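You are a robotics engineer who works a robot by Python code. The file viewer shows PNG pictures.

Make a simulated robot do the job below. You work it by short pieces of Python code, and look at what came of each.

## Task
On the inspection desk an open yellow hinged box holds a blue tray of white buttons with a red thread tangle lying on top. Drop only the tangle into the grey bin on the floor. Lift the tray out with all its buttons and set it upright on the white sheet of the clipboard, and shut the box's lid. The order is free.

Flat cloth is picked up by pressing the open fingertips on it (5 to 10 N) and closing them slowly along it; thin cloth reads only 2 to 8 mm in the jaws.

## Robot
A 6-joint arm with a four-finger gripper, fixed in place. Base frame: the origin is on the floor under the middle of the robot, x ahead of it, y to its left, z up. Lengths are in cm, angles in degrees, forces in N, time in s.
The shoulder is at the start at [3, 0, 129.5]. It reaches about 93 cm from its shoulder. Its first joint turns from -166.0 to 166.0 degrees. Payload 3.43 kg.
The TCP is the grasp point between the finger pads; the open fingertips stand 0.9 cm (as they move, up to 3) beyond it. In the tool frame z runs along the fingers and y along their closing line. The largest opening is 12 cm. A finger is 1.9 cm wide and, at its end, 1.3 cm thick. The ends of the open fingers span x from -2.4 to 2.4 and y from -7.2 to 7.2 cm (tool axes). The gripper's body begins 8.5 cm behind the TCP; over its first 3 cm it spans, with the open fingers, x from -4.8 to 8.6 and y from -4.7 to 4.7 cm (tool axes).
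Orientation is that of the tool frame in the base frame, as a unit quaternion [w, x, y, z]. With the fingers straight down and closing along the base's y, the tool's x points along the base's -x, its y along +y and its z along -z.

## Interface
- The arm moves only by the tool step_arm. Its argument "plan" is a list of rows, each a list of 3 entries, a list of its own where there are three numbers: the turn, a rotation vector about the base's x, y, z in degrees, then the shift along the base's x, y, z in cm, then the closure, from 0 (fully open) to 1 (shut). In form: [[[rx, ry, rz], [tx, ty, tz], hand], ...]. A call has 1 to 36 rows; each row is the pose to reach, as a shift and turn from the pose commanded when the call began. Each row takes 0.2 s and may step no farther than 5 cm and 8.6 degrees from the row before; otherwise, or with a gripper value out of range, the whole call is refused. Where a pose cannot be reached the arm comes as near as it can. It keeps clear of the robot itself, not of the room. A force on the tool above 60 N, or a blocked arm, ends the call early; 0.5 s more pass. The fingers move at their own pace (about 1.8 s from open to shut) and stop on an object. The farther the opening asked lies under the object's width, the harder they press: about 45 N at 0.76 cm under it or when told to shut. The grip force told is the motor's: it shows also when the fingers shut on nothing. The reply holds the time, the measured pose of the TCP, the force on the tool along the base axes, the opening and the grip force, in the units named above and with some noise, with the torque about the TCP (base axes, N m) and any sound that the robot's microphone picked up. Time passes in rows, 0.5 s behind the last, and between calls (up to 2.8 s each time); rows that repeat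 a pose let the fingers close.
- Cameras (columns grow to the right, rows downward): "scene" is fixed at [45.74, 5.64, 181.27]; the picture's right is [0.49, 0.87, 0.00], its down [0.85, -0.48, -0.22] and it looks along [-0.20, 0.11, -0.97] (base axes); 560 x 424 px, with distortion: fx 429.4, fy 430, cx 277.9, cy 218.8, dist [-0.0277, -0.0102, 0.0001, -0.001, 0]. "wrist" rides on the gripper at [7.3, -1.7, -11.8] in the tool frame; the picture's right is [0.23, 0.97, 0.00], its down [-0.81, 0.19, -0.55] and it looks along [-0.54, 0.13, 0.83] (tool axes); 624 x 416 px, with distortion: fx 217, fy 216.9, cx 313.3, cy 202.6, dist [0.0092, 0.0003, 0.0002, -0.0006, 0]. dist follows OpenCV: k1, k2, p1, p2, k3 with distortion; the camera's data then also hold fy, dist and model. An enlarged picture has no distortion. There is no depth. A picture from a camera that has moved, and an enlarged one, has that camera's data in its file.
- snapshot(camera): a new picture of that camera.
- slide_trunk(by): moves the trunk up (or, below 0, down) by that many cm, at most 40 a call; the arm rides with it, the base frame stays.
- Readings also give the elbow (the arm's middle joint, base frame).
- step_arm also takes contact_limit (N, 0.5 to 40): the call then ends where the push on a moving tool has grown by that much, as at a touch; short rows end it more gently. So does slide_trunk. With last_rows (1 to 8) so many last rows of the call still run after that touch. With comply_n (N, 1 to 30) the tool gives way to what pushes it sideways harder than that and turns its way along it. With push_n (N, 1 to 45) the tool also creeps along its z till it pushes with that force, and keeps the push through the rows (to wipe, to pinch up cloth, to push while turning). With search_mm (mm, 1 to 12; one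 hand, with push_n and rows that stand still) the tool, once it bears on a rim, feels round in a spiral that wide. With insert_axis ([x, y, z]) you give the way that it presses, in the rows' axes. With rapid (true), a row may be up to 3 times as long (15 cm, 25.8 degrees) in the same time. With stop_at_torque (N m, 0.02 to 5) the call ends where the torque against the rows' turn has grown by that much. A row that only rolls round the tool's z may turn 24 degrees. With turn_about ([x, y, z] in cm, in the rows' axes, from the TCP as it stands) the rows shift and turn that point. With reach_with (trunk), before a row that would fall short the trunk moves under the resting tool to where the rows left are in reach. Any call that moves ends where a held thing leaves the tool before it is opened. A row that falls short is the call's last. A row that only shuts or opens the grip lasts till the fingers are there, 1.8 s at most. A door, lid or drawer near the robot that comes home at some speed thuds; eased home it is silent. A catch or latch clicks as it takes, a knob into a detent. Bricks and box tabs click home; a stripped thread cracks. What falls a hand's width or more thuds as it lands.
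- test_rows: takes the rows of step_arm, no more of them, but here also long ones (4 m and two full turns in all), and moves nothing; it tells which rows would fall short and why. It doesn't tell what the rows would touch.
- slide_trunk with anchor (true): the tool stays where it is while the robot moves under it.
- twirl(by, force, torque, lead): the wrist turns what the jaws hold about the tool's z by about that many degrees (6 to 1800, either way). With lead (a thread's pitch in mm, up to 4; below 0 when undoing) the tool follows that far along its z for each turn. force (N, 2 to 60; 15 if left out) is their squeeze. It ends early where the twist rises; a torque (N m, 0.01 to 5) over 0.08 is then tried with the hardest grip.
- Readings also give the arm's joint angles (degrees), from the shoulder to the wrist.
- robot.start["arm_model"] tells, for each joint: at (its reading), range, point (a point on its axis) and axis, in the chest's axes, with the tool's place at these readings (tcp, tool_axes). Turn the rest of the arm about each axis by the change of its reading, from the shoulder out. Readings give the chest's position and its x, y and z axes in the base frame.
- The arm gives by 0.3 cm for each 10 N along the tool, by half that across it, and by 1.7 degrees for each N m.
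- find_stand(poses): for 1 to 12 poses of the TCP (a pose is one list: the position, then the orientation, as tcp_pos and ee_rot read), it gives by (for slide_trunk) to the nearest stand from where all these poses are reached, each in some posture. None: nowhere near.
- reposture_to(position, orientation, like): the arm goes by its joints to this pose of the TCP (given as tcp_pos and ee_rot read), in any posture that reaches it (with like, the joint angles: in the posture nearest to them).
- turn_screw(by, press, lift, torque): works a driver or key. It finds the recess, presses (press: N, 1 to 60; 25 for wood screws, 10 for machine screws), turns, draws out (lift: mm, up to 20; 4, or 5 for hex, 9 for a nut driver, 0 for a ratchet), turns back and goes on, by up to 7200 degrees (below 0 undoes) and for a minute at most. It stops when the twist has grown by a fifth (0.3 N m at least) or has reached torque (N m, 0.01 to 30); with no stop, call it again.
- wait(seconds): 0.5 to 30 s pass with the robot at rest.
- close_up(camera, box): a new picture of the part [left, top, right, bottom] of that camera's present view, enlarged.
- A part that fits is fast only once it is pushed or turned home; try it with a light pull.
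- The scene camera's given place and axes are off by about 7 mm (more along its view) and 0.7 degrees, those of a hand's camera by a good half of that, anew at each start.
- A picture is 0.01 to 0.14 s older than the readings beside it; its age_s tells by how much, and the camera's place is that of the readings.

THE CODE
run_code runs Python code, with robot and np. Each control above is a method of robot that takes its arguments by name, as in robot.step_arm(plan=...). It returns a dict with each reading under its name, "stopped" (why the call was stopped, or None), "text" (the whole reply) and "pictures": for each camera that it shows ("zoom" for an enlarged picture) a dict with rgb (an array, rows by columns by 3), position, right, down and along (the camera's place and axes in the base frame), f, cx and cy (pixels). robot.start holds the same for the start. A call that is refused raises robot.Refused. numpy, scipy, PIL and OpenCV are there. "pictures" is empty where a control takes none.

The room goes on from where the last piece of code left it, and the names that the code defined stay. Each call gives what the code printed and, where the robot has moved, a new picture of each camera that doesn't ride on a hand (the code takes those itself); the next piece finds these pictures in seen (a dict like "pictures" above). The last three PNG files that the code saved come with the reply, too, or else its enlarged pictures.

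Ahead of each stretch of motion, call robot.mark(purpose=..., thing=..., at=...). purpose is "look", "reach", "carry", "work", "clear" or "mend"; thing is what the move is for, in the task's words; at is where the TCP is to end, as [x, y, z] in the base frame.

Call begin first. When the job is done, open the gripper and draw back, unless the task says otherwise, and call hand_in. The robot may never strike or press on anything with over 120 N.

Request:
begin()

```text
The code runs in /workdir/runs/start0.
clock: 0.0
tcp_pos: [45.95, -18.89, 120.82]
ee_rot: [-0.001, 0.0, 1.0, 0.0]
wrist_force: [-0.4, 0.0, 0.4]
torque: [-0.01, 0.01, 0.02]
finger_gap: 11.94
finger_force: 0.0
joint angles: [23.7, 23.6, 0.0, 99.4, 0.0, 57.0, -23.7]
elbow: [19.06, -7.22, 160.21]
trunk travel left (down, up): [-20.6, 23.4]
chest position: [-0.02, -0.09, 129.55]
chest axes: [[1.0, 0.0, 0.0], [0.0, 1.0, 0.0], [0.0, 0.0, 1.0]]
at 0 s; pictures: scene
```

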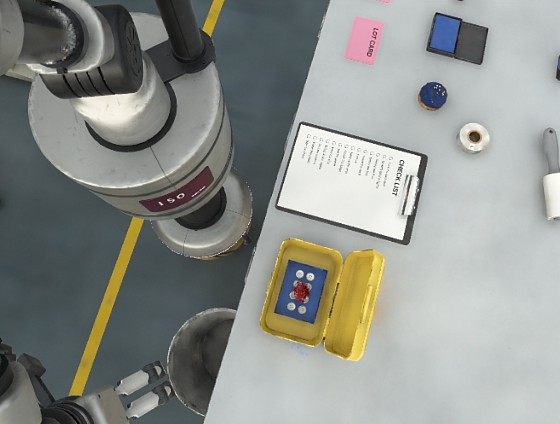

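```python
print(robot.start.keys())
print(robot.start['text'])
print(robot.start['arm_model'])
for k,p in robot.start['pictures'].items():
    print(k,{a:b for a,b in p.items() if a!='rgb'})
r=robot.close_up(camera='scene',box=[245,225,405,370])
print(r['text'])
r=robot.snapshot(camera='wrist')
print(r['text'])
from PIL import Image
p=r['pictures']['wrist']
print({a:b for a,b in p.items() if a!='rgb'})
Image.fromarray(p['rgb']).save('w0.png')
z=robot.close_up(camera='scene',box=[245,225,405,370])['pictures']['zoom']
Image.fromarray(z['rgb']).save('z0.png')
print({a:b for a,b in z.items() if a!='rgb'})
```

```text
dict_keys(['stopped', 'text', 'clock', 'tcp_pos', 'ee_rot', 'wrist_force', 'torque', 'finger_gap', 'finger_force', 'joint angles', 'elbow', 'trunk travel left (down, up)', 'chest position', 'chest axes', 'pictures', 'arm_model'])
clock: 0.0
tcp_pos: [45.95, -18.89, 120.82]
ee_rot: [-0.001, 0.0, 1.0, 0.0]
wrist_force: [-0.4, 0.0, 0.4]
torque: [-0.01, 0.01, 0.02]
finger_gap: 11.94
finger_force: 0.0
joint angles: [23.7, 23.6, 0.0, 99.4, 0.0, 57.0, -23.7]
elbow: [19.06, -7.22, 160.21]
trunk travel left (down, up): [-20.6, 23.4]
chest position: [-0.02, -0.09, 129.55]
chest axes: [[1.0, 0.0, 0.0], [0.0, 1.0, 0.0], [0.0, 0.0, 1.0]]
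{'at': [23.74, 23.59, 0.0, 99.43, 0.0, 56.98, -23.74], 'range': [[-164.0, 164.0], [-84.0, 118.0], [0.0, 0.0], [2.0, 147.0], [-164.0, 164.0], [-115.0, 115.0], [-172.0, 172.0]], 'point': [[3.0, 0.0, -16.38], [3.0, 0.0, 0.0], [6.89, -1.71, 9.72], [19.06, -7.06, 30.92], [28.92, -11.4, 28.33], [45.96, -18.89, 16.24], [45.96, -18.89, 9.24]], 'axis': [[0.0, 0.0, -1.0], [0.4026, 0.9154, 0.0], [0.0, 0.0, 0.0], [0.4026, 0.9154, 0.0], [0.7675, -0.3376, -0.545], [0.4026, 0.9154, 0.0], [0.0, 0.0, -1.0]], 'slides': [False, False, False, False, False, False, False], 'tcp': [45.96, -18.89, -8.56], 'tool_axes': [[-1.0, 0.0, 0.0], [0.0, 1.0, 0.0], [0.0, 0.0, -1.0]]}
scene {'position': array([ 45.74,   5.64, 181.27]), 'right': array([0.4898, 0.8718, 0.    ]), 'down': array([ 0.8495, -0.4773, -0.2246]), 'along': array([-0.1958,  0.11  , -0.9744]), 'f': 429.4, 'cx': 277.9, 'cy': 218.8, 'fy': 430.0, 'dist': array([-0.0277, -0.0102,  0.0001, -0.001 ,  0.    ]), 'model': 'radial', 'age_s': 0.037}
wrist {'position': array([ 38.85, -20.67, 132.76]), 'right': array([-0.2304,  0.9731, -0.001 ]), 'down': array([0.8103, 0.1924, 0.5535]), 'along': array([ 0.5389,  0.1267, -0.8328]), 'f': 217.0, 'cx': 313.3, 'cy': 202.6, 'fy': 216.9, 'dist': array([ 0.0092,  0.0003,  0.0002, -0.0006,  0.    ]), 'model': 'radial', 'age_s': 0.048}
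2.88 times; it has an f, cx and cy of its own
taken
{'position': array([ 38.85, -20.67, 132.76]), 'right': array([-0.2304,  0.9731, -0.001 ]), 'down': array([0.8103, 0.1924, 0.5535]), 'along': array([ 0.5389,  0.1267, -0.8328]), 'f': 217.0, 'cx': 313.3, 'cy': 202.6, 'fy': 216.9, 'dist': array([ 0.0092,  0.0003,  0.0002, -0.0006,  0.    ]), 'model': 'radial', 'age_s': 0.048}
{'position': array([ 45.74,   5.64, 181.27]), 'right': array([0.4898, 0.8718, 0.    ]), 'down': array([ 0.8495, -0.4773, -0.2246]), 'along': array([-0.1958,  0.11  , -0.9744]), 'f': 1236.1, 'cx': 143.1, 'cy': -17.8, 'age_s': 0.037}
at 0 s; pictures: w0.png, z0.png
```

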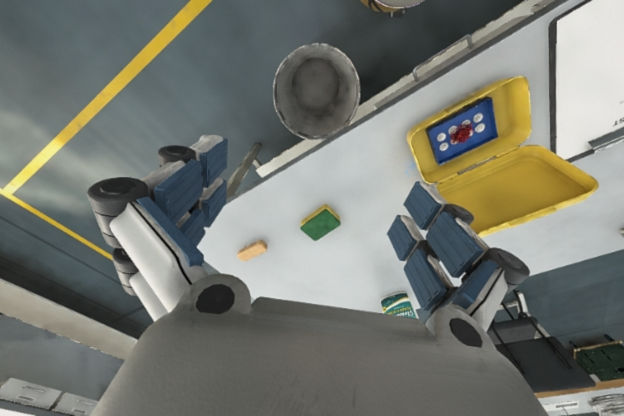

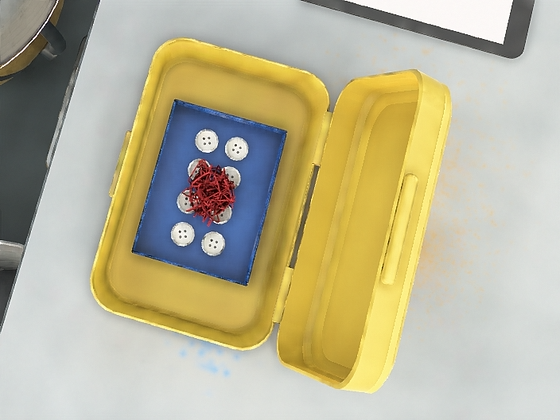

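```python
import cv2
from scipy.spatial.transform import Rotation as R
def ray(p,u,v):
    f=p['f'];fy=p.get('fy',f)
    if 'dist' in p and p['dist'] is not None:
        K=np.array([[f,0,p['cx']],[0,fy,p['cy']],[0,0,1]])
        x,y=cv2.undistortPoints(np.array([[[u,v]]],float),K,np.array(p['dist'],float))[0,0]
    else:
        x=(u-p['cx'])/f;y=(v-p['cy'])/fy
    d=np.array(p['along'])+x*np.array(p['right'])+y*np.array(p['down'])
    return np.array(p['position'],float),d/np.linalg.norm(d)
def onz(p,u,v,z):
    o,d=ray(p,u,v);return o+d*(z-o[2])/d[2]
def proj(p,X):
    X=np.array(X,float)-p['position']
    x=X@p['right']/(X@p['along']);y=X@p['down']/(X@p['along'])
    if 'dist' in p and p['dist'] is not None:
        k1,k2,p1,p2,k3=p['dist'];r2=x*x+y*y;s=1+k1*r2+k2*r2*r2
        x,y=x*s+2*p1*x*y+p2*(r2+2*x*x),y*s+p1*(r2+2*y*y)+2*p2*x*y
    return np.array([p['cx']+p['f']*x,p['cy']+p.get('fy',p['f'])*y]).T
def tri(*obs):
    A=np.zeros((3,3));b=np.zeros(3);rs=[]
    for p,u,v in obs:
        o,d=ray(p,u,v);M=np.eye(3)-np.outer(d,d);A+=M;b+=M@o;rs.append((o,M))
    X=np.linalg.solve(A,b)
    return X.round(2),[round(float(np.linalg.norm(M@(X-o))),2) for o,M in rs]
def zoom(cam,box,name,scale=1):
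    z=robot.close_up(camera=cam,box=box)['pictures']['zoom']
    im=Image.fromarray(z['rgb'])
    if scale!=1:
        im=im.resize((int(im.width*scale),int(im.height*scale)),Image.BICUBIC)
        z=dict(z);z['rgb']=np.array(im);z['f']*=scale;z['cx']=(z['cx']+.5)*scale-.5;z['cy']=(z['cy']+.5)*scale-.5
    im.save(name);return z
S0=robot.start['pictures']['scene'];W0=p
zs=zoom('scene',[250,230,400,365],'zs.png',2)
zw=zoom('wrist',[395,65,615,245],'zw.png',2)
print(zs['rgb'].shape,zw['rgb'].shape)
```

```text
(840, 1120, 3) (828, 1248, 3)
at 0 s; pictures: zs.png, zw.png
```

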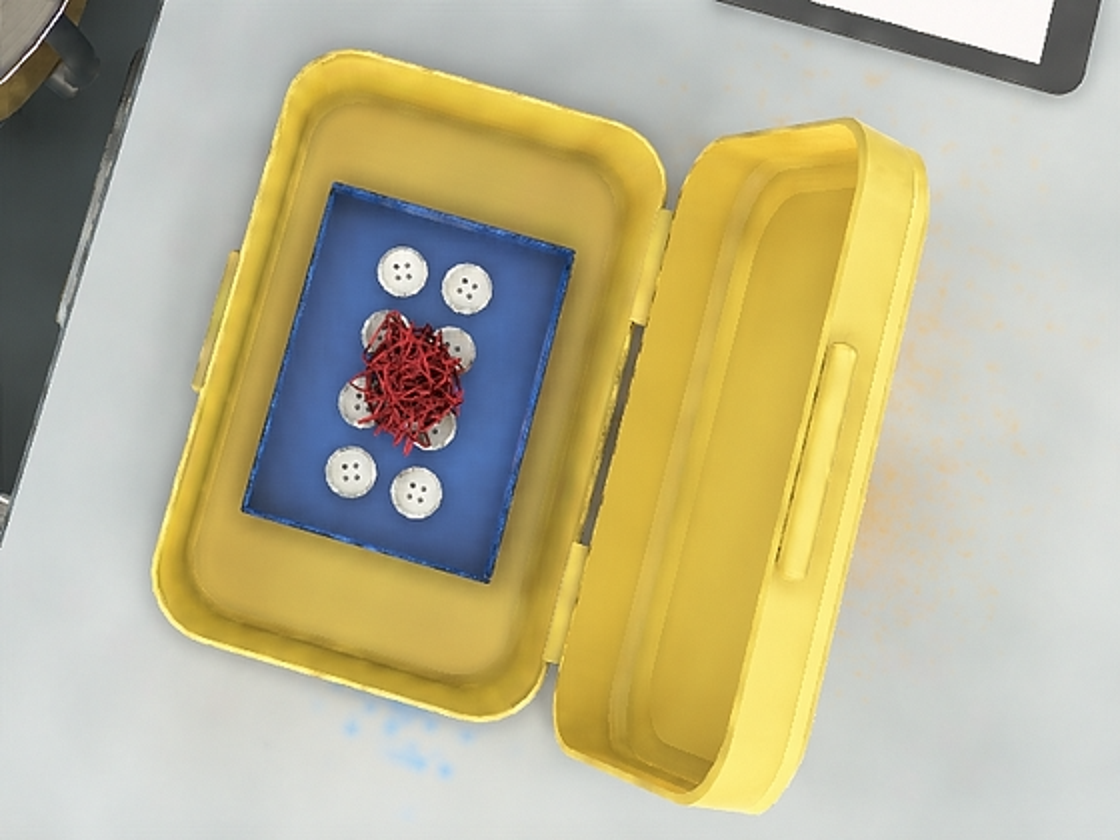

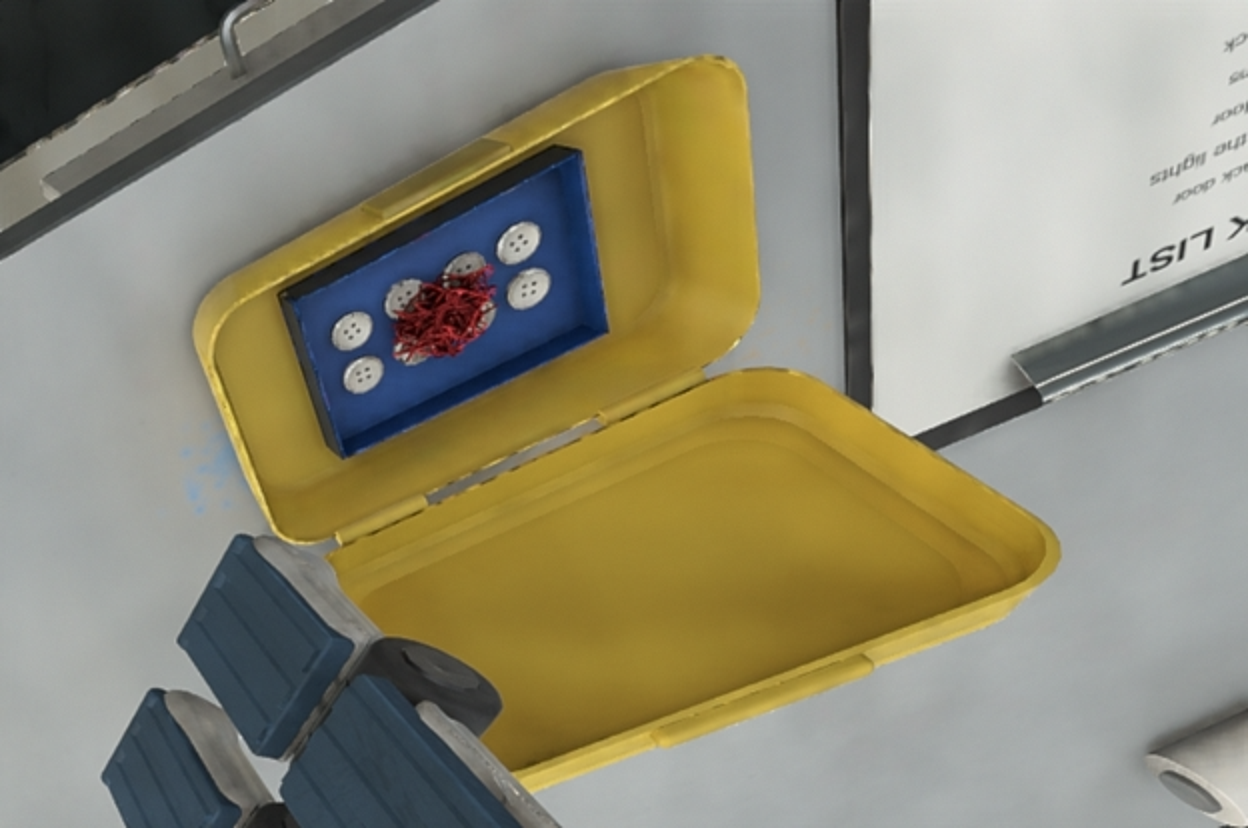

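```python
pairs={'tTL':((333,184),(580,150)),'tTR':((574,251),(607,333)),'tBR':((489,582),(343,457)),'tBL':((242,510),(280,294)),
'b1':((402,271),(518,243)),'b2':((467,288),(528,288)),'b7':((350,471),(351,331)),'b8':((416,492),(363,375)),
'tangle':((410,380),(443,315)),'lidtabT':((845,345),(872,664)),'lidtabB':((792,578),(657,742)),
'hingeT':((668,210),(703,374)),'hingeT2':((638,324),(603,418)),'hingeB1':((580,545),(427,501)),'hingeB':((552,662),(338,540)),
'catchT':((234,252),(505,143)),'catchB':((196,388),(368,210))}
for k,(a,b) in pairs.items(): print(k,*tri((zs,*a),(zw,*b)))
zs2=zoom('scene',[265,110,445,255],'zs2.png',2)
zw2=zoom('wrist',[474,0,624,170],'zw2.png',2)
zw3=zoom('wrist',[235,20,415,160],'zw3.png',2)
```

```text
tTL [36.63 13.75 87.15] [0.59, 0.59]
tTR [42.9  19.93 87.31] [0.62, 0.62]
tBR [51.14 11.48 87.45] [0.57, 0.57]
tBL [44.93  5.29 86.09] [0.62, 0.62]
b1 [40.46 14.41 86.1 ] [0.62, 0.62]
b2 [42.1  16.12 86.07] [0.6, 0.6]
b7 [45.64  9.24 86.31] [0.65, 0.65]
b8 [47.38 10.88 86.4 ] [0.64, 0.64]
tangle [43.96 12.65 86.71] [0.64, 0.64]
lidtabT [ 49.51  22.91 103.45] [0.46, 0.46]
lidtabB [ 54.37  18.05 103.43] [0.5, 0.5]
hingeT [43.3  23.13 89.71] [0.56, 0.56]
hingeT2 [46.1  20.18 89.77] [0.53, 0.53]
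hingeB1 [51.45 14.57 90.2 ] [0.57, 0.57]
hingeB [54.29 11.79 90.04] [0.62, 0.62]
catchT [37.16  9.43 88.81] [0.58, 0.58]
catchB [40.62  5.97 88.14] [0.66, 0.66]
at 0 s; pictures: zs2.png, zw2.png, zw3.png
```

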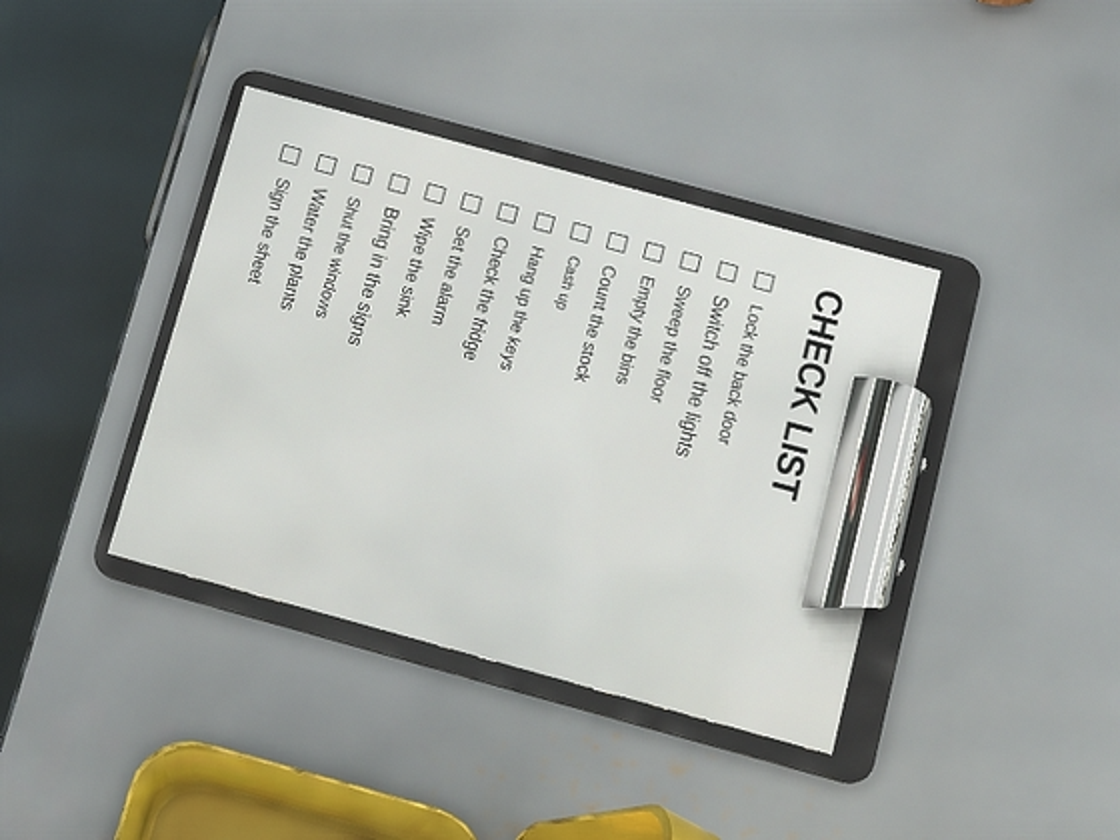

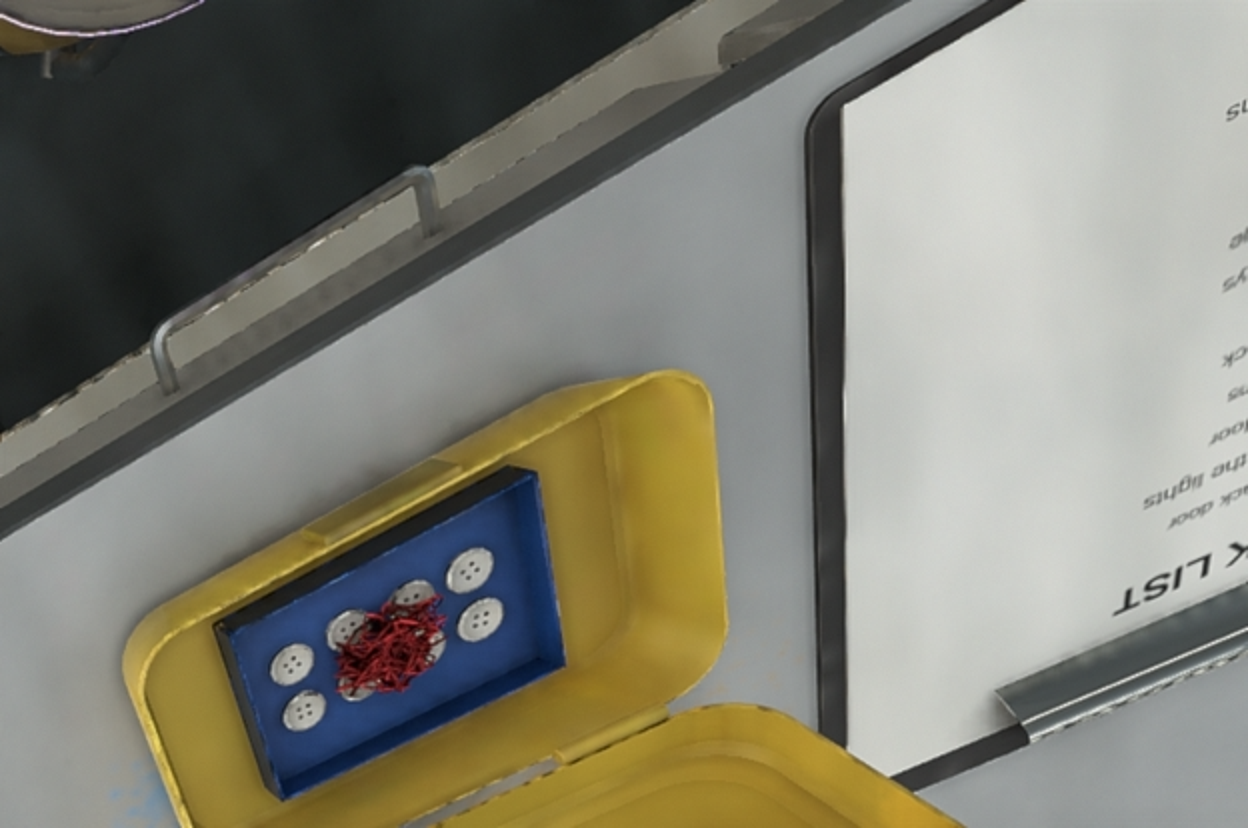

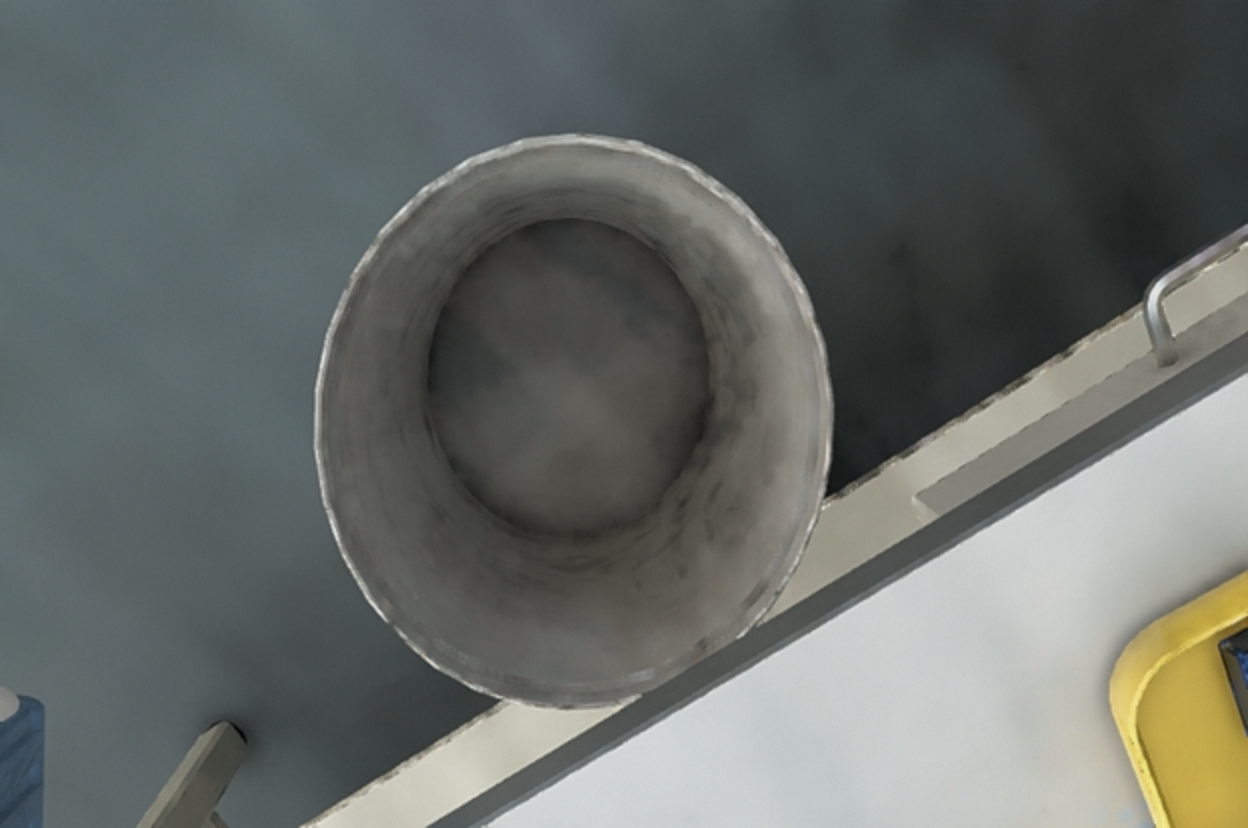

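```python
print(tri((zs2,108,552),(zw2,843,106)))
print(tri((zs2,803,606),(zw2,995,692)))
for z in (85,86):
    P=[onz(zs2,*q,z) for q in [(245,86),(941,270),(832,754),(108,552)]]
    print(np.round(P,2),[np.linalg.norm(P[i]-P[i-1]).round(2) for i in range(4)])
zs3=zoom('scene',[130,290,310,424],'zs3.png',2)
for z in (0,30,35,40,45,50):
    P=np.array([onz(zw3,*q,z) for q in [(570,133),(315,420),(833,420),(570,709),(420,190),(745,207),(385,615),(770,610)]])
    A=np.c_[2*P[:,:2],np.ones(len(P))];s=np.linalg.lstsq(A,(P[:,:2]**2).sum(1),rcond=None)[0]
    print(z,s[:2],np.sqrt(s[2]+s[0]**2+s[1]**2))
P=np.array([onz(zw3,*q,0.5) for q in [(570,218),(428,385),(711,385),(570,538)]]);print(P)
print([onz(S0,*q,85) for q in [(205,420),(240,300),(328,5)]])
```

```text
(array([24.05, 18.  , 84.96]), [0.58, 0.58])
(array([39.66, 40.75, 85.77]), [0.57, 0.57])
[[ 8.61 32.9  85.  ]
 [29.82 53.87 85.  ]
 [44.66 38.84 85.  ]
 [23.46 17.96 85.  ]] [np.float64(21.07), np.float64(29.82), np.float64(21.12), np.float64(29.76)]
[[ 9.   32.62 86.  ]
 [29.98 53.37 86.  ]
 [44.67 38.5  86.  ]
 [23.69 17.83 86.  ]] [np.float64(20.85), np.float64(29.51), np.float64(20.9), np.float64(29.45)]
0 [ 55.85781839 -14.8855919 ] 23.99839264144382
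30 [ 52.01453312 -16.19270431] 18.575435581762527
35 [ 51.37398558 -16.41055637] 17.671609405148782
40 [ 50.73343804 -16.62840844] 16.767783228535247
45 [ 50.09289049 -16.84626051] 15.863957051921762
50 [ 49.45234295 -17.06411258] 14.960130875308053
[[ 38.26741424 -19.59064944   0.5       ]
 [ 53.43975221 -29.12094277   0.5       ]
 [ 47.53644005  -4.19845562   0.5       ]
 [ 63.10293521 -13.53697048   0.5       ]]
[array([ 56.51484324, -17.86835834,  85.        ]), array([38.31018311,  0.22383769, 85.        ]), array([-17.26741304,  56.15081407,  85.        ])]
at 0 s; pictures: zs3.png
```

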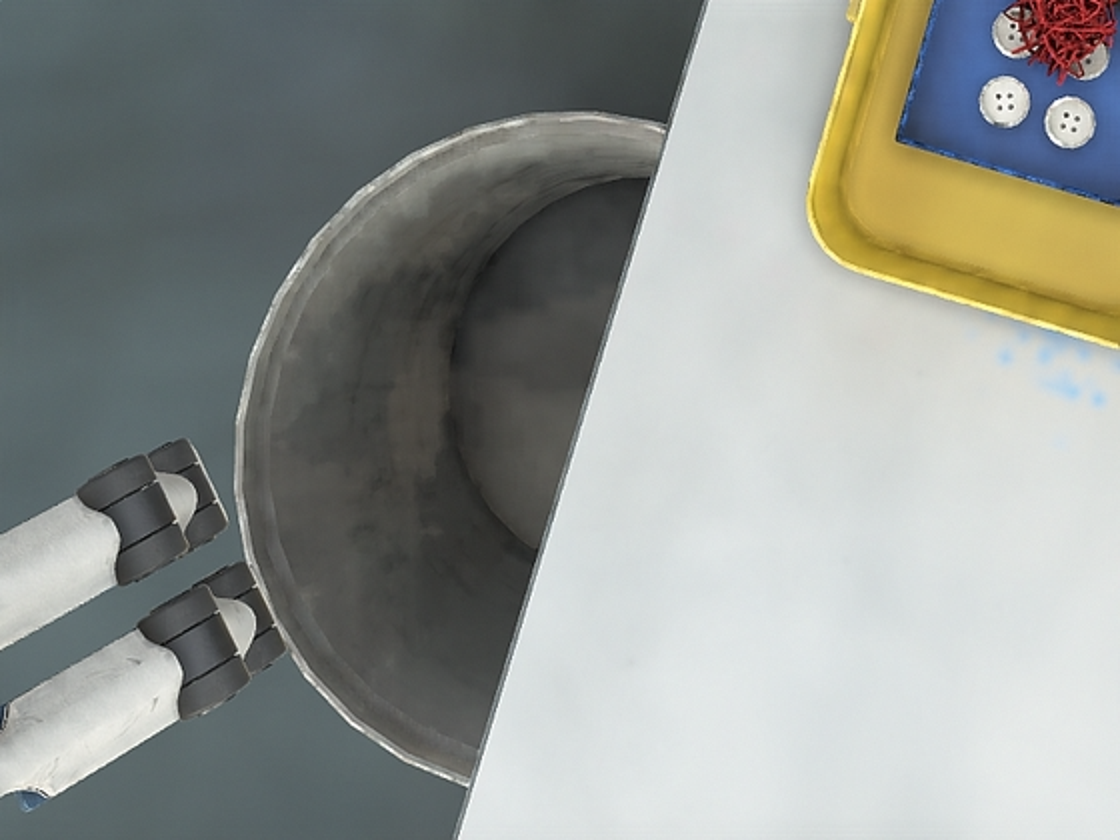

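```python
def circ(P):
    P=np.array(P);A=np.c_[2*P[:,:2],np.ones(len(P))];s=np.linalg.lstsq(A,(P[:,:2]**2).sum(1),rcond=None)[0]
    return s[:2].round(2),np.sqrt(s[2]+s[0]**2+s[1]**2).round(2)
for z in (25,30,35,40,45,50,55):
    a=circ([onz(zw3,*q,z) for q in [(570,133),(315,420),(833,420),(570,709),(420,190),(745,207),(385,615),(770,610)]])
    b=circ([onz(zs3,*q,z) for q in [(665,123),(560,111),(420,150),(310,242),(245,372),(236,490),(290,660),(355,730),(465,786)]])
    print(z,a,b)
print(circ([onz(zs3,*q,1) for q in [(645,178),(540,212),(470,295),(452,390),(475,482),(535,548)]]))
print([onz(zw3,*q,85) for q in [(490,826),(1246,375)]])
print([onz(zs3,*q,85) for q in [(460,838),(707,2)]])
print([onz(zw3,*q,80) for q in [(305,826),(1246,228),(1150,290)]])
zw4=zoom('wrist',[130,110,330,330],'zw4.png',2)
zw5=zoom('wrist',[360,160,560,350],'zw5.png',2)
```

```text
25 (array([ 52.66, -15.97]), np.float64(19.48)) (array([ 48.92, -19.23]), np.float64(18.49))
30 (array([ 52.01, -16.19]), np.float64(18.58)) (array([ 48.82, -18.44]), np.float64(17.9))
35 (array([ 51.37, -16.41]), np.float64(17.67)) (array([ 48.72, -17.64]), np.float64(17.31))
40 (array([ 50.73, -16.63]), np.float64(16.77)) (array([ 48.61, -16.85]), np.float64(16.72))
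45 (array([ 50.09, -16.85]), np.float64(15.86)) (array([ 48.51, -16.05]), np.float64(16.12))
50 (array([ 49.45, -17.06]), np.float64(14.96)) (array([ 48.41, -15.26]), np.float64(15.53))
55 (array([ 48.81, -17.28]), np.float64(14.06)) (array([ 48.31, -14.46]), np.float64(14.94))
(array([ 48.17, -16.42]), np.float64(12.6))
[array([ 58.63520549, -18.63706851,  85.        ]), array([37.69871123,  2.1328289 , 85.        ])]
[array([ 57.15319235, -18.51924255,  85.        ]), array([36.76072381,  1.88387381, 85.        ])]
[array([ 62.55764493, -26.22813417,  80.        ]), array([33.58780421,  2.23352374, 80.        ]), array([35.98881375, -0.08475719, 80.        ])]
at 0 s; pictures: zw4.png, zw5.png
```

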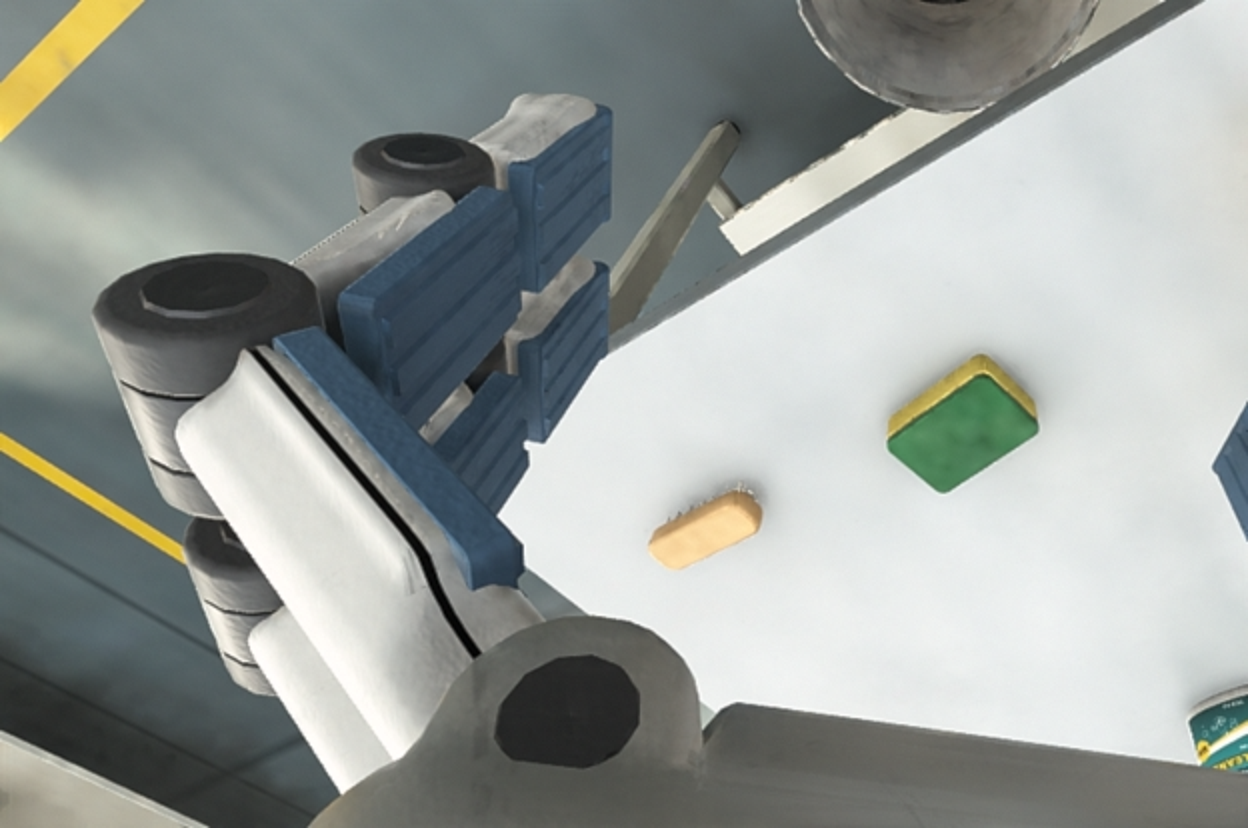

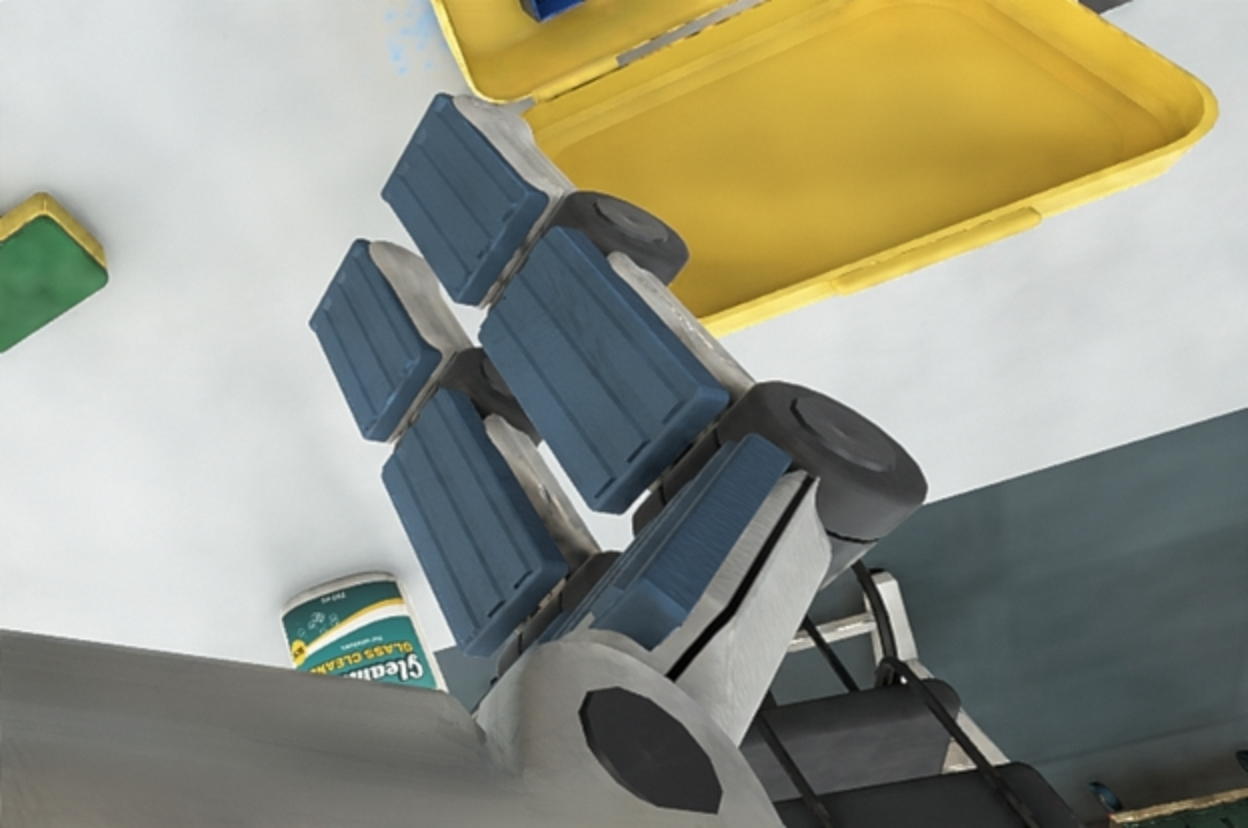

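```python
def Rq(q): return R.from_quat([q[1],q[2],q[3],q[0]])
def totool(p,st):
    M=Rq(st['ee_rot']).as_matrix();q=dict(p)
    q['position']=M.T@(p['position']-np.array(st['tcp_pos']))
    for k in('right','down','along'):q[k]=M.T@p[k]
    return q
def onx(p,u,v,x):
    o,d=ray(p,u,v);return (o+d*(x-o[0])/d[0]).round(2)
t5=totool(zw5,robot.start);t4=totool(zw4,robot.start)
print(t5['position'])
for n,q,x in [('pad tip near',(440,94),2.4),('pad tip inner',(381,192),.5),('f2 tip',(358,240),-.5),('f2 tip far',(309,322),-2.4),('tip back',(470,96),2.4),('back',(520,115),2.4),('pad base',(548,196),2.4),('knuckle c',(630,220),2.4),('knuckle out',(688,255),2.4),('mid pad top',(580,230),2.4),('mid pad base',(730,400),2.4),('kn2 c',(845,435),2.4),('kn2 out',(927,490),2.4),('base joint',(660,750),2.4),('base joint',(660,750),3.2)]:
    print(n,onx(t5,*q,x))
for n,q,x in [('pad tip near',(610,108),2.4),('pad tip inner',(610,215),.5),('f2 tip',(608,265),-.5),('f2 tip far',(607,352),-2.4),('back',(520,97),2.4),('pad base',(530,165),2.4),('knuckle c',(422,150),2.4),('knuckle out',(352,158),2.4),('kn2 c',(205,285),2.4),('kn2 out',(94,310),2.4),('base joint',(567,712),2.4),('base joint',(567,712),3.2)]:
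    print(n,onx(t4,*q,x))
U=np.array([0.70,-0.714,0]);U/=np.linalg.norm(U);V=np.array([-U[1],U[0],0]);C=np.array([43.9,12.65,0])
def uv(X): X=np.array(X)-C;return np.round([X@U,X@V,X[2]],2)
for n,q,z in [('front',(270,145),89.9),('front',(165,520),89.9),('top end',(400,58),89.9),('top end',(600,115),89.9),('bot end',(230,655),89.9),('bot end',(450,714),89.9),('hinge side',(630,350),89.9),('hinge side',(586,520),89.9),('floor front',(295,150),85.3),('floor front',(198,510),85.3),('floor hinge',(600,290),85.3),('floor hinge',(530,580),85.3),('t',(333,184),87.3),('t',(574,251),87.3),('t',(489,582),87.3),('t',(242,510),87.3)]:
    print(n,uv(onz(zs,*q,z)))
for k in('lidtabT','lidtabB','hingeT','hingeB','catchT','catchB'):
    a,b=pairs[k];print(k,uv(tri((zs,*a),(zw,*b))[0]))
```

```text
[  7.12386578  -1.78       -11.92577613]
pad tip near [ 2.4   5.88 -0.03]
pad tip inner [0.5  6.02 0.28]
f2 tip [-0.5   6.15  0.37]
f2 tip far [-2.4   6.17  0.47]
tip back [2.4  6.43 0.15]
back [ 2.4   7.08 -0.14]
pad base [ 2.4   6.26 -2.46]
knuckle c [ 2.4   7.26 -2.63]
knuckle out [ 2.4   7.66 -3.2 ]
mid pad top [ 2.4   6.29 -3.14]
mid pad base [ 2.4   6.32 -5.76]
kn2 c [ 2.4   7.38 -5.96]
kn2 out [ 2.4   7.73 -6.51]
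base joint [ 2.4   3.34 -9.16]
base joint [ 3.2   2.47 -9.63]
pad tip near [ 2.4  -5.59  0.  ]
pad tip inner [ 0.5  -5.65  0.3 ]
f2 tip [-0.5  -5.7   0.39]
f2 tip far [-2.4  -5.73  0.49]
back [ 2.4  -6.72 -0.34]
pad base [ 2.4  -5.77 -2.38]
knuckle c [ 2.4  -6.92 -2.58]
knuckle out [ 2.4  -7.39 -3.13]
kn2 c [ 2.4  -7.02 -5.88]
kn2 out [ 2.4  -7.43 -6.45]
base joint [ 2.4  -2.85 -9.17]
base joint [ 3.2  -2.67 -9.64]
front [-6.66 -7.23 89.9 ]
front [ 6.5  -7.07 89.9 ]
top end [-10.87  -3.73  89.9 ]
top end [-10.88   3.48  89.9 ]
bot end [10.09 -3.74 89.9 ]
bot end [ 9.86  3.77 89.9 ]
hinge side [-3.34  6.51 89.9 ]
hinge side [ 2.55  6.5  89.9 ]
floor front [-7.39 -6.49 85.3 ]
floor front [ 5.86 -6.22 85.3 ]
floor hinge [-5.59  5.44 85.3 ]
floor hinge [ 4.9   5.64 85.3 ]
t [-6.32 -4.79 87.3 ]
t [-6.41  4.03 87.3 ]
t [ 5.39  4.12 87.3 ]
t [ 5.44 -4.71 87.3 ]
lidtabT [ -3.4   11.19 103.45]
lidtabB [  3.47  11.26 103.43]
hingeT [-7.9   6.91 89.71]
hingeB [ 7.89  6.82 90.04]
catchT [-2.42 -7.07 88.81]
catchB [ 2.47 -7.02 88.14]
at 0 s; pictures: none, as the robot has not moved
```

```python
st=robot.start
cmd={'p':np.array(st['tcp_pos'],float),'R':Rq([0,0,1,0]),'c':0.0}
def Rdown(yaw): return R.from_euler('z',yaw,degrees=True)*Rq([0,0,1,0])
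def show(r):
    print({k:r[k] for k in('stopped','clock','tcp_pos','ee_rot','wrist_force','torque','finger_gap','finger_force','joint angles')})
    ex=[l for l in r['text'].split('\n') if not l.split(':')[0] in ('clock','tcp_pos','ee_rot','wrist_force','torque','finger_gap','finger_force','joint angles','elbow','chest position','chest axes','trunk travel left (down, up)')]
    if ex: print(ex)
def mkrows(poses):
    return [[list(map(float,(Rr*cmd['R'].inv()).as_rotvec(degrees=True))),list(map(float,np.array(p)-cmd['p'])),float(c)] for p,Rr,c in poses]
def path(pts,Rt=None,c=None,vmax=3.8,wmax=6.5,nmin=3,cspan=(0,1),rspan=(0,1)):
    # Bezier curve from the commanded pose through control points pts, eased in and out
    P=np.array([cmd['p']]+[np.array(q,float) for q in pts]);Rt=cmd['R'] if Rt is None else Rt;c=cmd['c'] if c is None else c
    from math import comb
    t=np.linspace(0,1,400)[:,None];m=len(P)-1
    B=sum(comb(m,i)*t**i*(1-t)**(m-i)*P[i] for i in range(m+1))
    s=np.r_[0,np.cumsum(np.linalg.norm(np.diff(B,axis=0),axis=1))];L=s[-1]
    rv=(Rt*cmd['R'].inv()).as_rotvec(degrees=True)
    n=int(max(nmin,np.ceil(1.4*L/vmax),np.ceil(1.4*np.linalg.norm(rv)/wmax/(rspan[1]-rspan[0]))))
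    tt=(np.arange(n)+.5)/n;w=np.minimum(1,np.minimum(tt,1-tt)/0.28);f=np.cumsum(w)/w.sum()
    out=[]
    for a in f:
        p=np.array([np.interp(a*L,s,B[:,k]) for k in range(3)]) if L>1e-6 else P[-1]
        ar=np.clip((a-rspan[0])/(rspan[1]-rspan[0]),0,1);ac=np.clip((a-cspan[0])/(cspan[1]-cspan[0]),0,1)
        out.append((p,R.from_rotvec(rv*ar,degrees=True)*cmd['R'],cmd['c']+(c-cmd['c'])*ac))
    return out
def run(poses,**kw):
    global st
    r=robot.step_arm(plan=mkrows(poses),**kw);st=r
    if r['stopped']:
        cmd['p']=np.array(r['tcp_pos'],float);cmd['R']=Rq(r['ee_rot']);cmd['c']=poses[-1][2]
    else:
        cmd['p']=np.array(poses[-1][0],float);cmd['R']=poses[-1][1];cmd['c']=poses[-1][2]
    show(r);return r
ps=path([[44.5,4,116],[43.8,12.5,108],[43.8,12.5,101]],Rdown(-45.6),0.52)
print(len(ps),robot.test_rows(plan=mkrows(ps))['text'])
robot.mark(purpose='reach',thing='red thread tangle',at=[43.9,12.6,89.5])
r=run(ps)
print(r['pictures'].keys())
W1=robot.snapshot(camera='wrist')['pictures']['wrist'];st1=st
Image.fromarray(W1['rgb']).resize((1248,832),Image.BICUBIC).save('w1.png')
q=proj(W1,[43.9,12.6,86.7]);print(q)
z1=zoom('wrist',[int(q[0]-105),max(0,int(q[1]-70)),int(q[0]+105),max(0,int(q[1]-70))+140],'z1.png',2)
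```

```text
15 every row is in reach
{'stopped': None, 'clock': 3.5, 'tcp_pos': [43.84, 12.62, 101.11], 'ee_rot': [0.0, 0.387, 0.922, -0.001], 'wrist_force': [-0.2, -1.0, -0.2], 'torque': [-0.01, -0.01, -0.01], 'finger_gap': 5.8, 'finger_force': 0.1, 'joint angles': [-17.1, 40.3, 0.0, 115.0, -0.2, 24.7, 62.9]}
["joints allow a turn about the tool's z of: [110.0, -230.0]"]
dict_keys([])
[314.74325703 134.57534604]
at 3 s; pictures: scene, w1.png, z1.png
```

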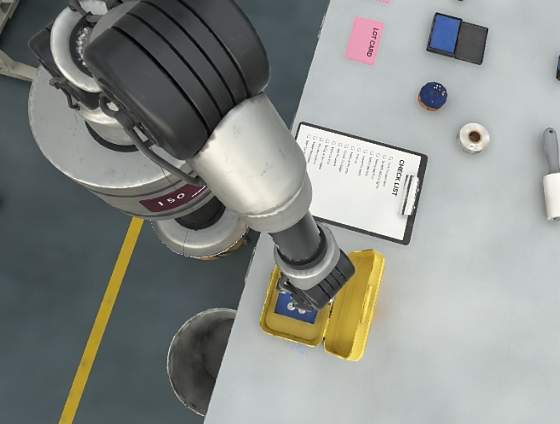

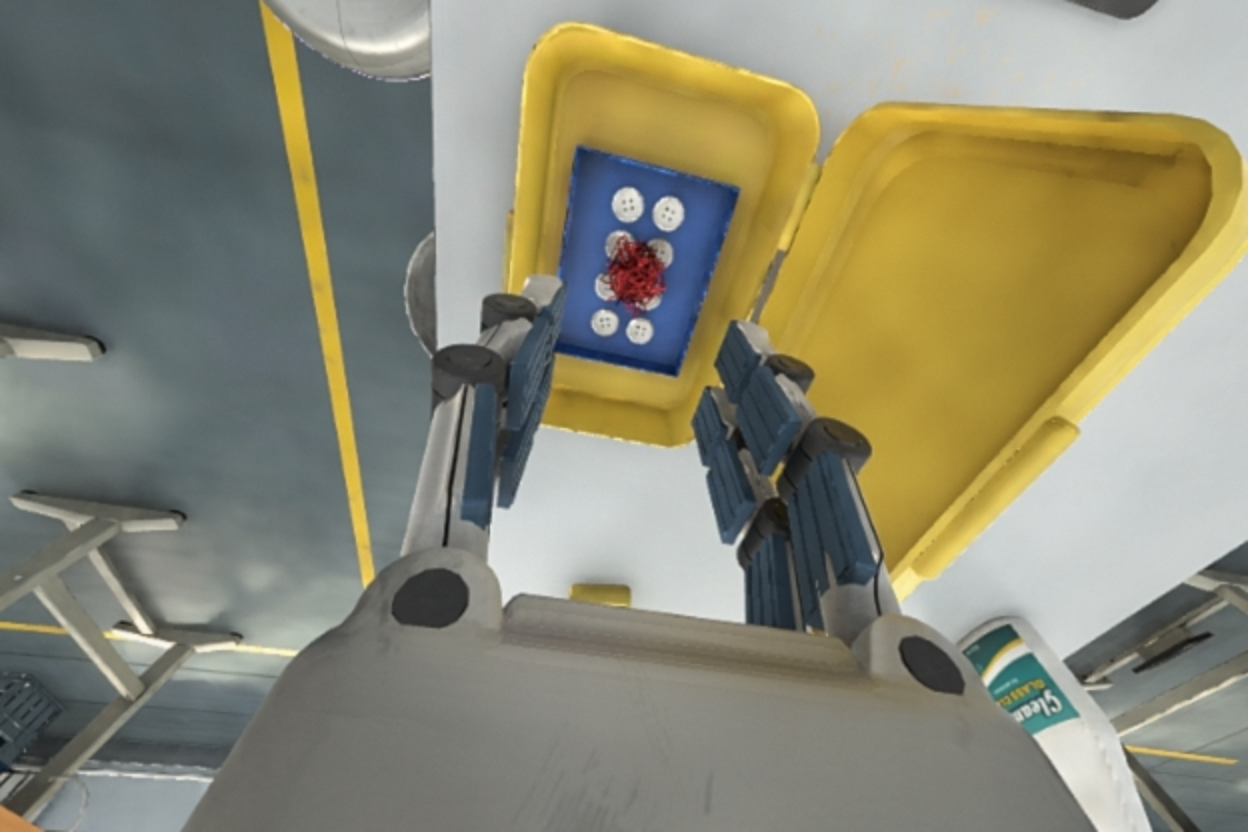

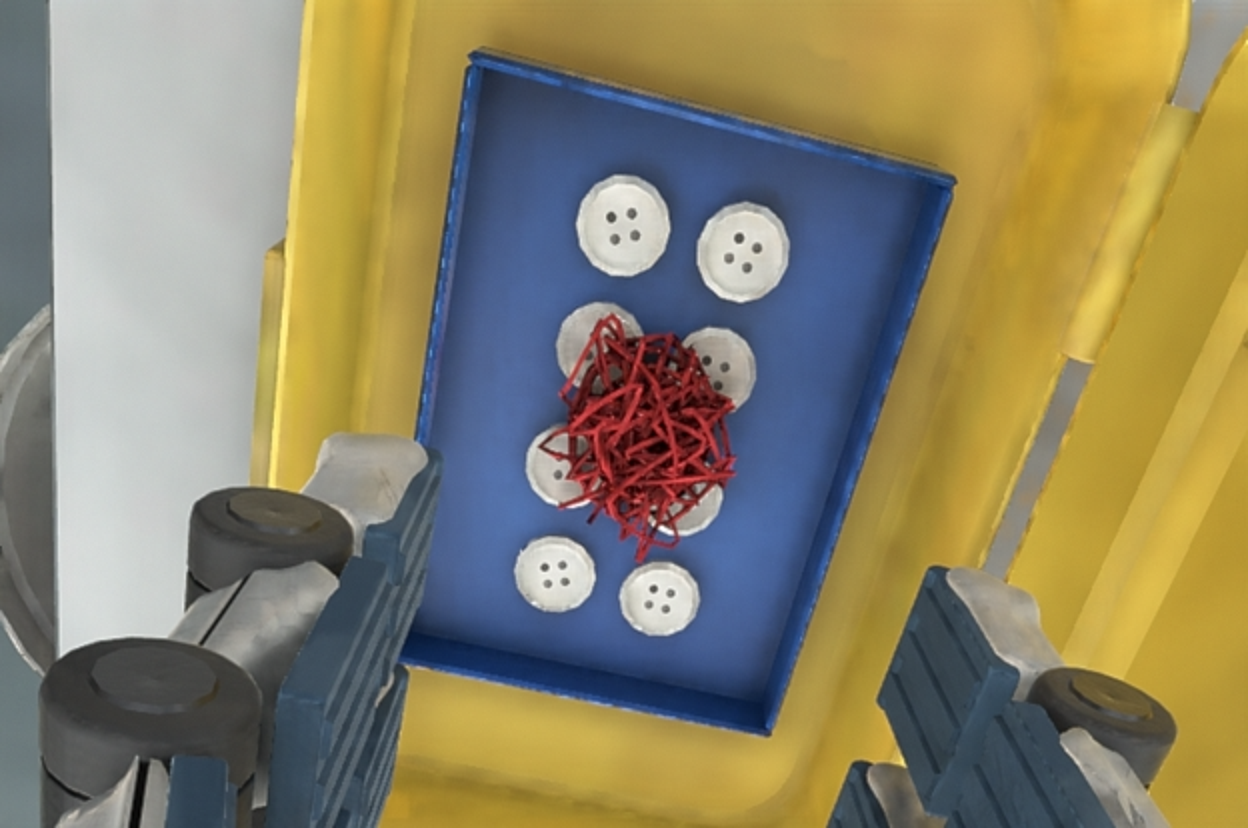

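```python
from scipy.optimize import least_squares
views={'s':(zs,None),'s2':(zs2,None),'w0':(zw,robot.start),'w02':(zw2,robot.start),'w1':(z1,st1)}
W1b=dict(W1);W1b['f']*=2;W1b['fy']*=2;W1b['cx']=W1['cx']*2+.5;W1b['cy']=W1['cy']*2+.5
views['W1']=(W1b,st1)
obs={k:{'s':a,'w0':b} for k,(a,b) in pairs.items()}
del obs['tBL']['w0'];del obs['tBL'];del obs['catchB'];del obs['catchT']
obs['paper']={'s2':(108,552),'w02':(843,106)};obs['clip']={'s2':(803,606),'w02':(995,692)}
for k,q in {'tTL':(470,54),'tTR':(956,181),'tBR':(771,736),'b1':(623,226),'b2':(743,253),'b7':(555,574),'b8':(660,599),'tangle':(645,432),'hingeT':(1184,108),'hingeT2':(1078,360)}.items(): obs[k]['w1']=q
obs['lidtabT']['W1']=(1070,427);obs['lidtabB']['W1']=(922,575)
def corr(p,s,x):
    q=dict(p)
    if s is None: dt=x[0:3];dR=R.from_rotvec(x[3:6],degrees=True)
    else:
        M=Rq(s['ee_rot']);dt=M.apply(x[6:9]);dR=R.from_rotvec(M.apply(x[9:12]),degrees=True)
    q['position']=p['position']+dt
    for k in('right','down','along'):q[k]=dR.apply(p[k])
    return q
sig={'tangle':10,'lidtabT':8,'lidtabB':8,'hingeT':5,'hingeT2':5,'hingeB':5,'hingeB1':5,'clip':4,'paper':2,'tTL':3,'tTR':3,'tBR':3}
def BA():
    names=list(obs);X0=[tri(*[(views[v][0],*q) for v,q in obs[k].items()])[0] for k in names]
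    def res(x):
        out=list(x[:3]/.6)+list(x[3:6]/.5)+list(x[6:9]/.25)+list(x[9:12]/.3)
        cv={v:corr(*views[v],x) for v in views}
        for i,k in enumerate(names):
            for v,q in obs[k].items(): out+=list((proj(cv[v],x[12+3*i:15+3*i])-q)/sig.get(k,1.5))
        return np.array(out)
    s=least_squares(res,np.r_[np.zeros(12),np.ravel(X0)])
    sd=np.sqrt(np.diag(np.linalg.inv(s.jac.T@s.jac)))
    print('cost',s.cost,s.x[:12].round(2))
    pts={}
    for i,k in enumerate(names):
        pts[k]=s.x[12+3*i:15+3*i];print(k,pts[k].round(2),uv(pts[k]),sd[12+3*i:15+3*i].round(2))
    return s.x[:12],pts
xc,pts=BA()
for k in obs:
    if 'w1' in obs[k]: print(k,tri((zw,*obs[k]['w0']),(z1,*obs[k]['w1'])))
t1=totool(z1,st1);print(t1['position'])
for n,q,x in [('R tip',(932,567),2.3),('R tip inner',(878,703),.45),('R2 tip',(857,762),-.45),('L tip',(441,455),2.3),('L back',(330,435),2.3),('R back',(1025,590),2.3),('Lkn out',(189,515),2.3),('Rkn out',(1176,740),2.3)]:
    print(n,onx(t1,*q,x))
za=zoom('wrist',[275,105,365,165],'za.png',2)
```

```text
cost 2.1355050871985215 [ 0.31 -0.    0.21 -0.04 -0.49  0.28  0.05  0.06  0.04 -0.    0.14  0.01]
tTL [37.05 13.75 87.04] [-5.58 -4.12 87.04] [0.22 0.19 0.39]
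tTR [43.34 20.04 87.03] [-5.67  4.77 87.03] [0.19 0.18 0.42]
tBR [51.72 11.68 87.  ] [ 6.17  4.91 87.  ] [0.17 0.16 0.37]
b1 [40.91 14.45 85.9 ] [-3.38 -0.88 85.9 ] [0.2  0.17 0.37]
b2 [42.56 16.17 85.88] [-3.45  1.5  85.88] [0.19 0.17 0.38]
b7 [46.14  9.37 85.87] [ 3.91 -0.7  85.87] [0.18 0.17 0.34]
b8 [47.9  11.05 85.9 ] [ 3.94  1.73 85.9 ] [0.17 0.16 0.35]
tangle [44.42 12.78 86.28] [ 0.27  0.46 86.28] [0.26 0.23 0.66]
lidtabT [ 49.93  23.13 103.14] [ -3.26  11.64 103.14] [0.23 0.25 0.37]
lidtabB [ 54.88  18.31 103.02] [  3.64  11.81 103.02] [0.23 0.24 0.38]
hingeT [43.73 23.22 89.5 ] [-7.66  7.28 89.5 ] [0.2  0.2  0.47]
hingeT2 [46.57 20.37 89.42] [-3.64  7.3  89.42] [0.2  0.18 0.44]
hingeB1 [51.99 14.79 89.72] [ 4.14  7.28 89.72] [0.21 0.25 0.57]
hingeB [54.88 12.05 89.42] [ 8.11  7.42 89.42] [0.21 0.24 0.59]
paper [24.6  17.74 85.3 ] [-17.15 -10.22  85.3 ] [0.27 0.25 0.43]
clip [40.05 40.84 85.6 ] [-22.83  16.98  85.6 ] [0.25 0.36 0.55]
tTL (array([37.14, 13.64, 87.15]), [0.06, 0.06])
tTR (array([43.44, 19.93, 87.1 ]), [0.08, 0.08])
tBR (array([51.78, 11.57, 87.07]), [0.0, 0.0])
b1 (array([41.01, 14.34, 85.99]), [0.07, 0.07])
b2 (array([42.64, 16.05, 85.96]), [0.05, 0.05])
b7 (array([46.25,  9.26, 85.95]), [0.07, 0.07])
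b8 (array([48.  , 10.95, 85.98]), [0.07, 0.07])
tangle (array([44.52, 12.69, 86.38]), [0.09, 0.09])
hingeT (array([43.81, 23.11, 89.57]), [0.06, 0.06])
hingeT2 (array([46.62, 20.27, 89.51]), [0.04, 0.04])
[  7.29240835  -1.86537338 -11.77222845]
R tip [2.3  3.19 2.82]
R tip inner [0.45 3.14 2.7 ]
R2 tip [-0.45  3.17  2.71]
L tip [ 2.3  -2.78  2.76]
L back [ 2.3  -4.01  2.58]
R back [2.3  4.37 2.77]
Lkn out [ 2.3  -4.74 -0.4 ]
Rkn out [ 2.3   5.05 -0.59]
at 3 s; pictures: za.png
```

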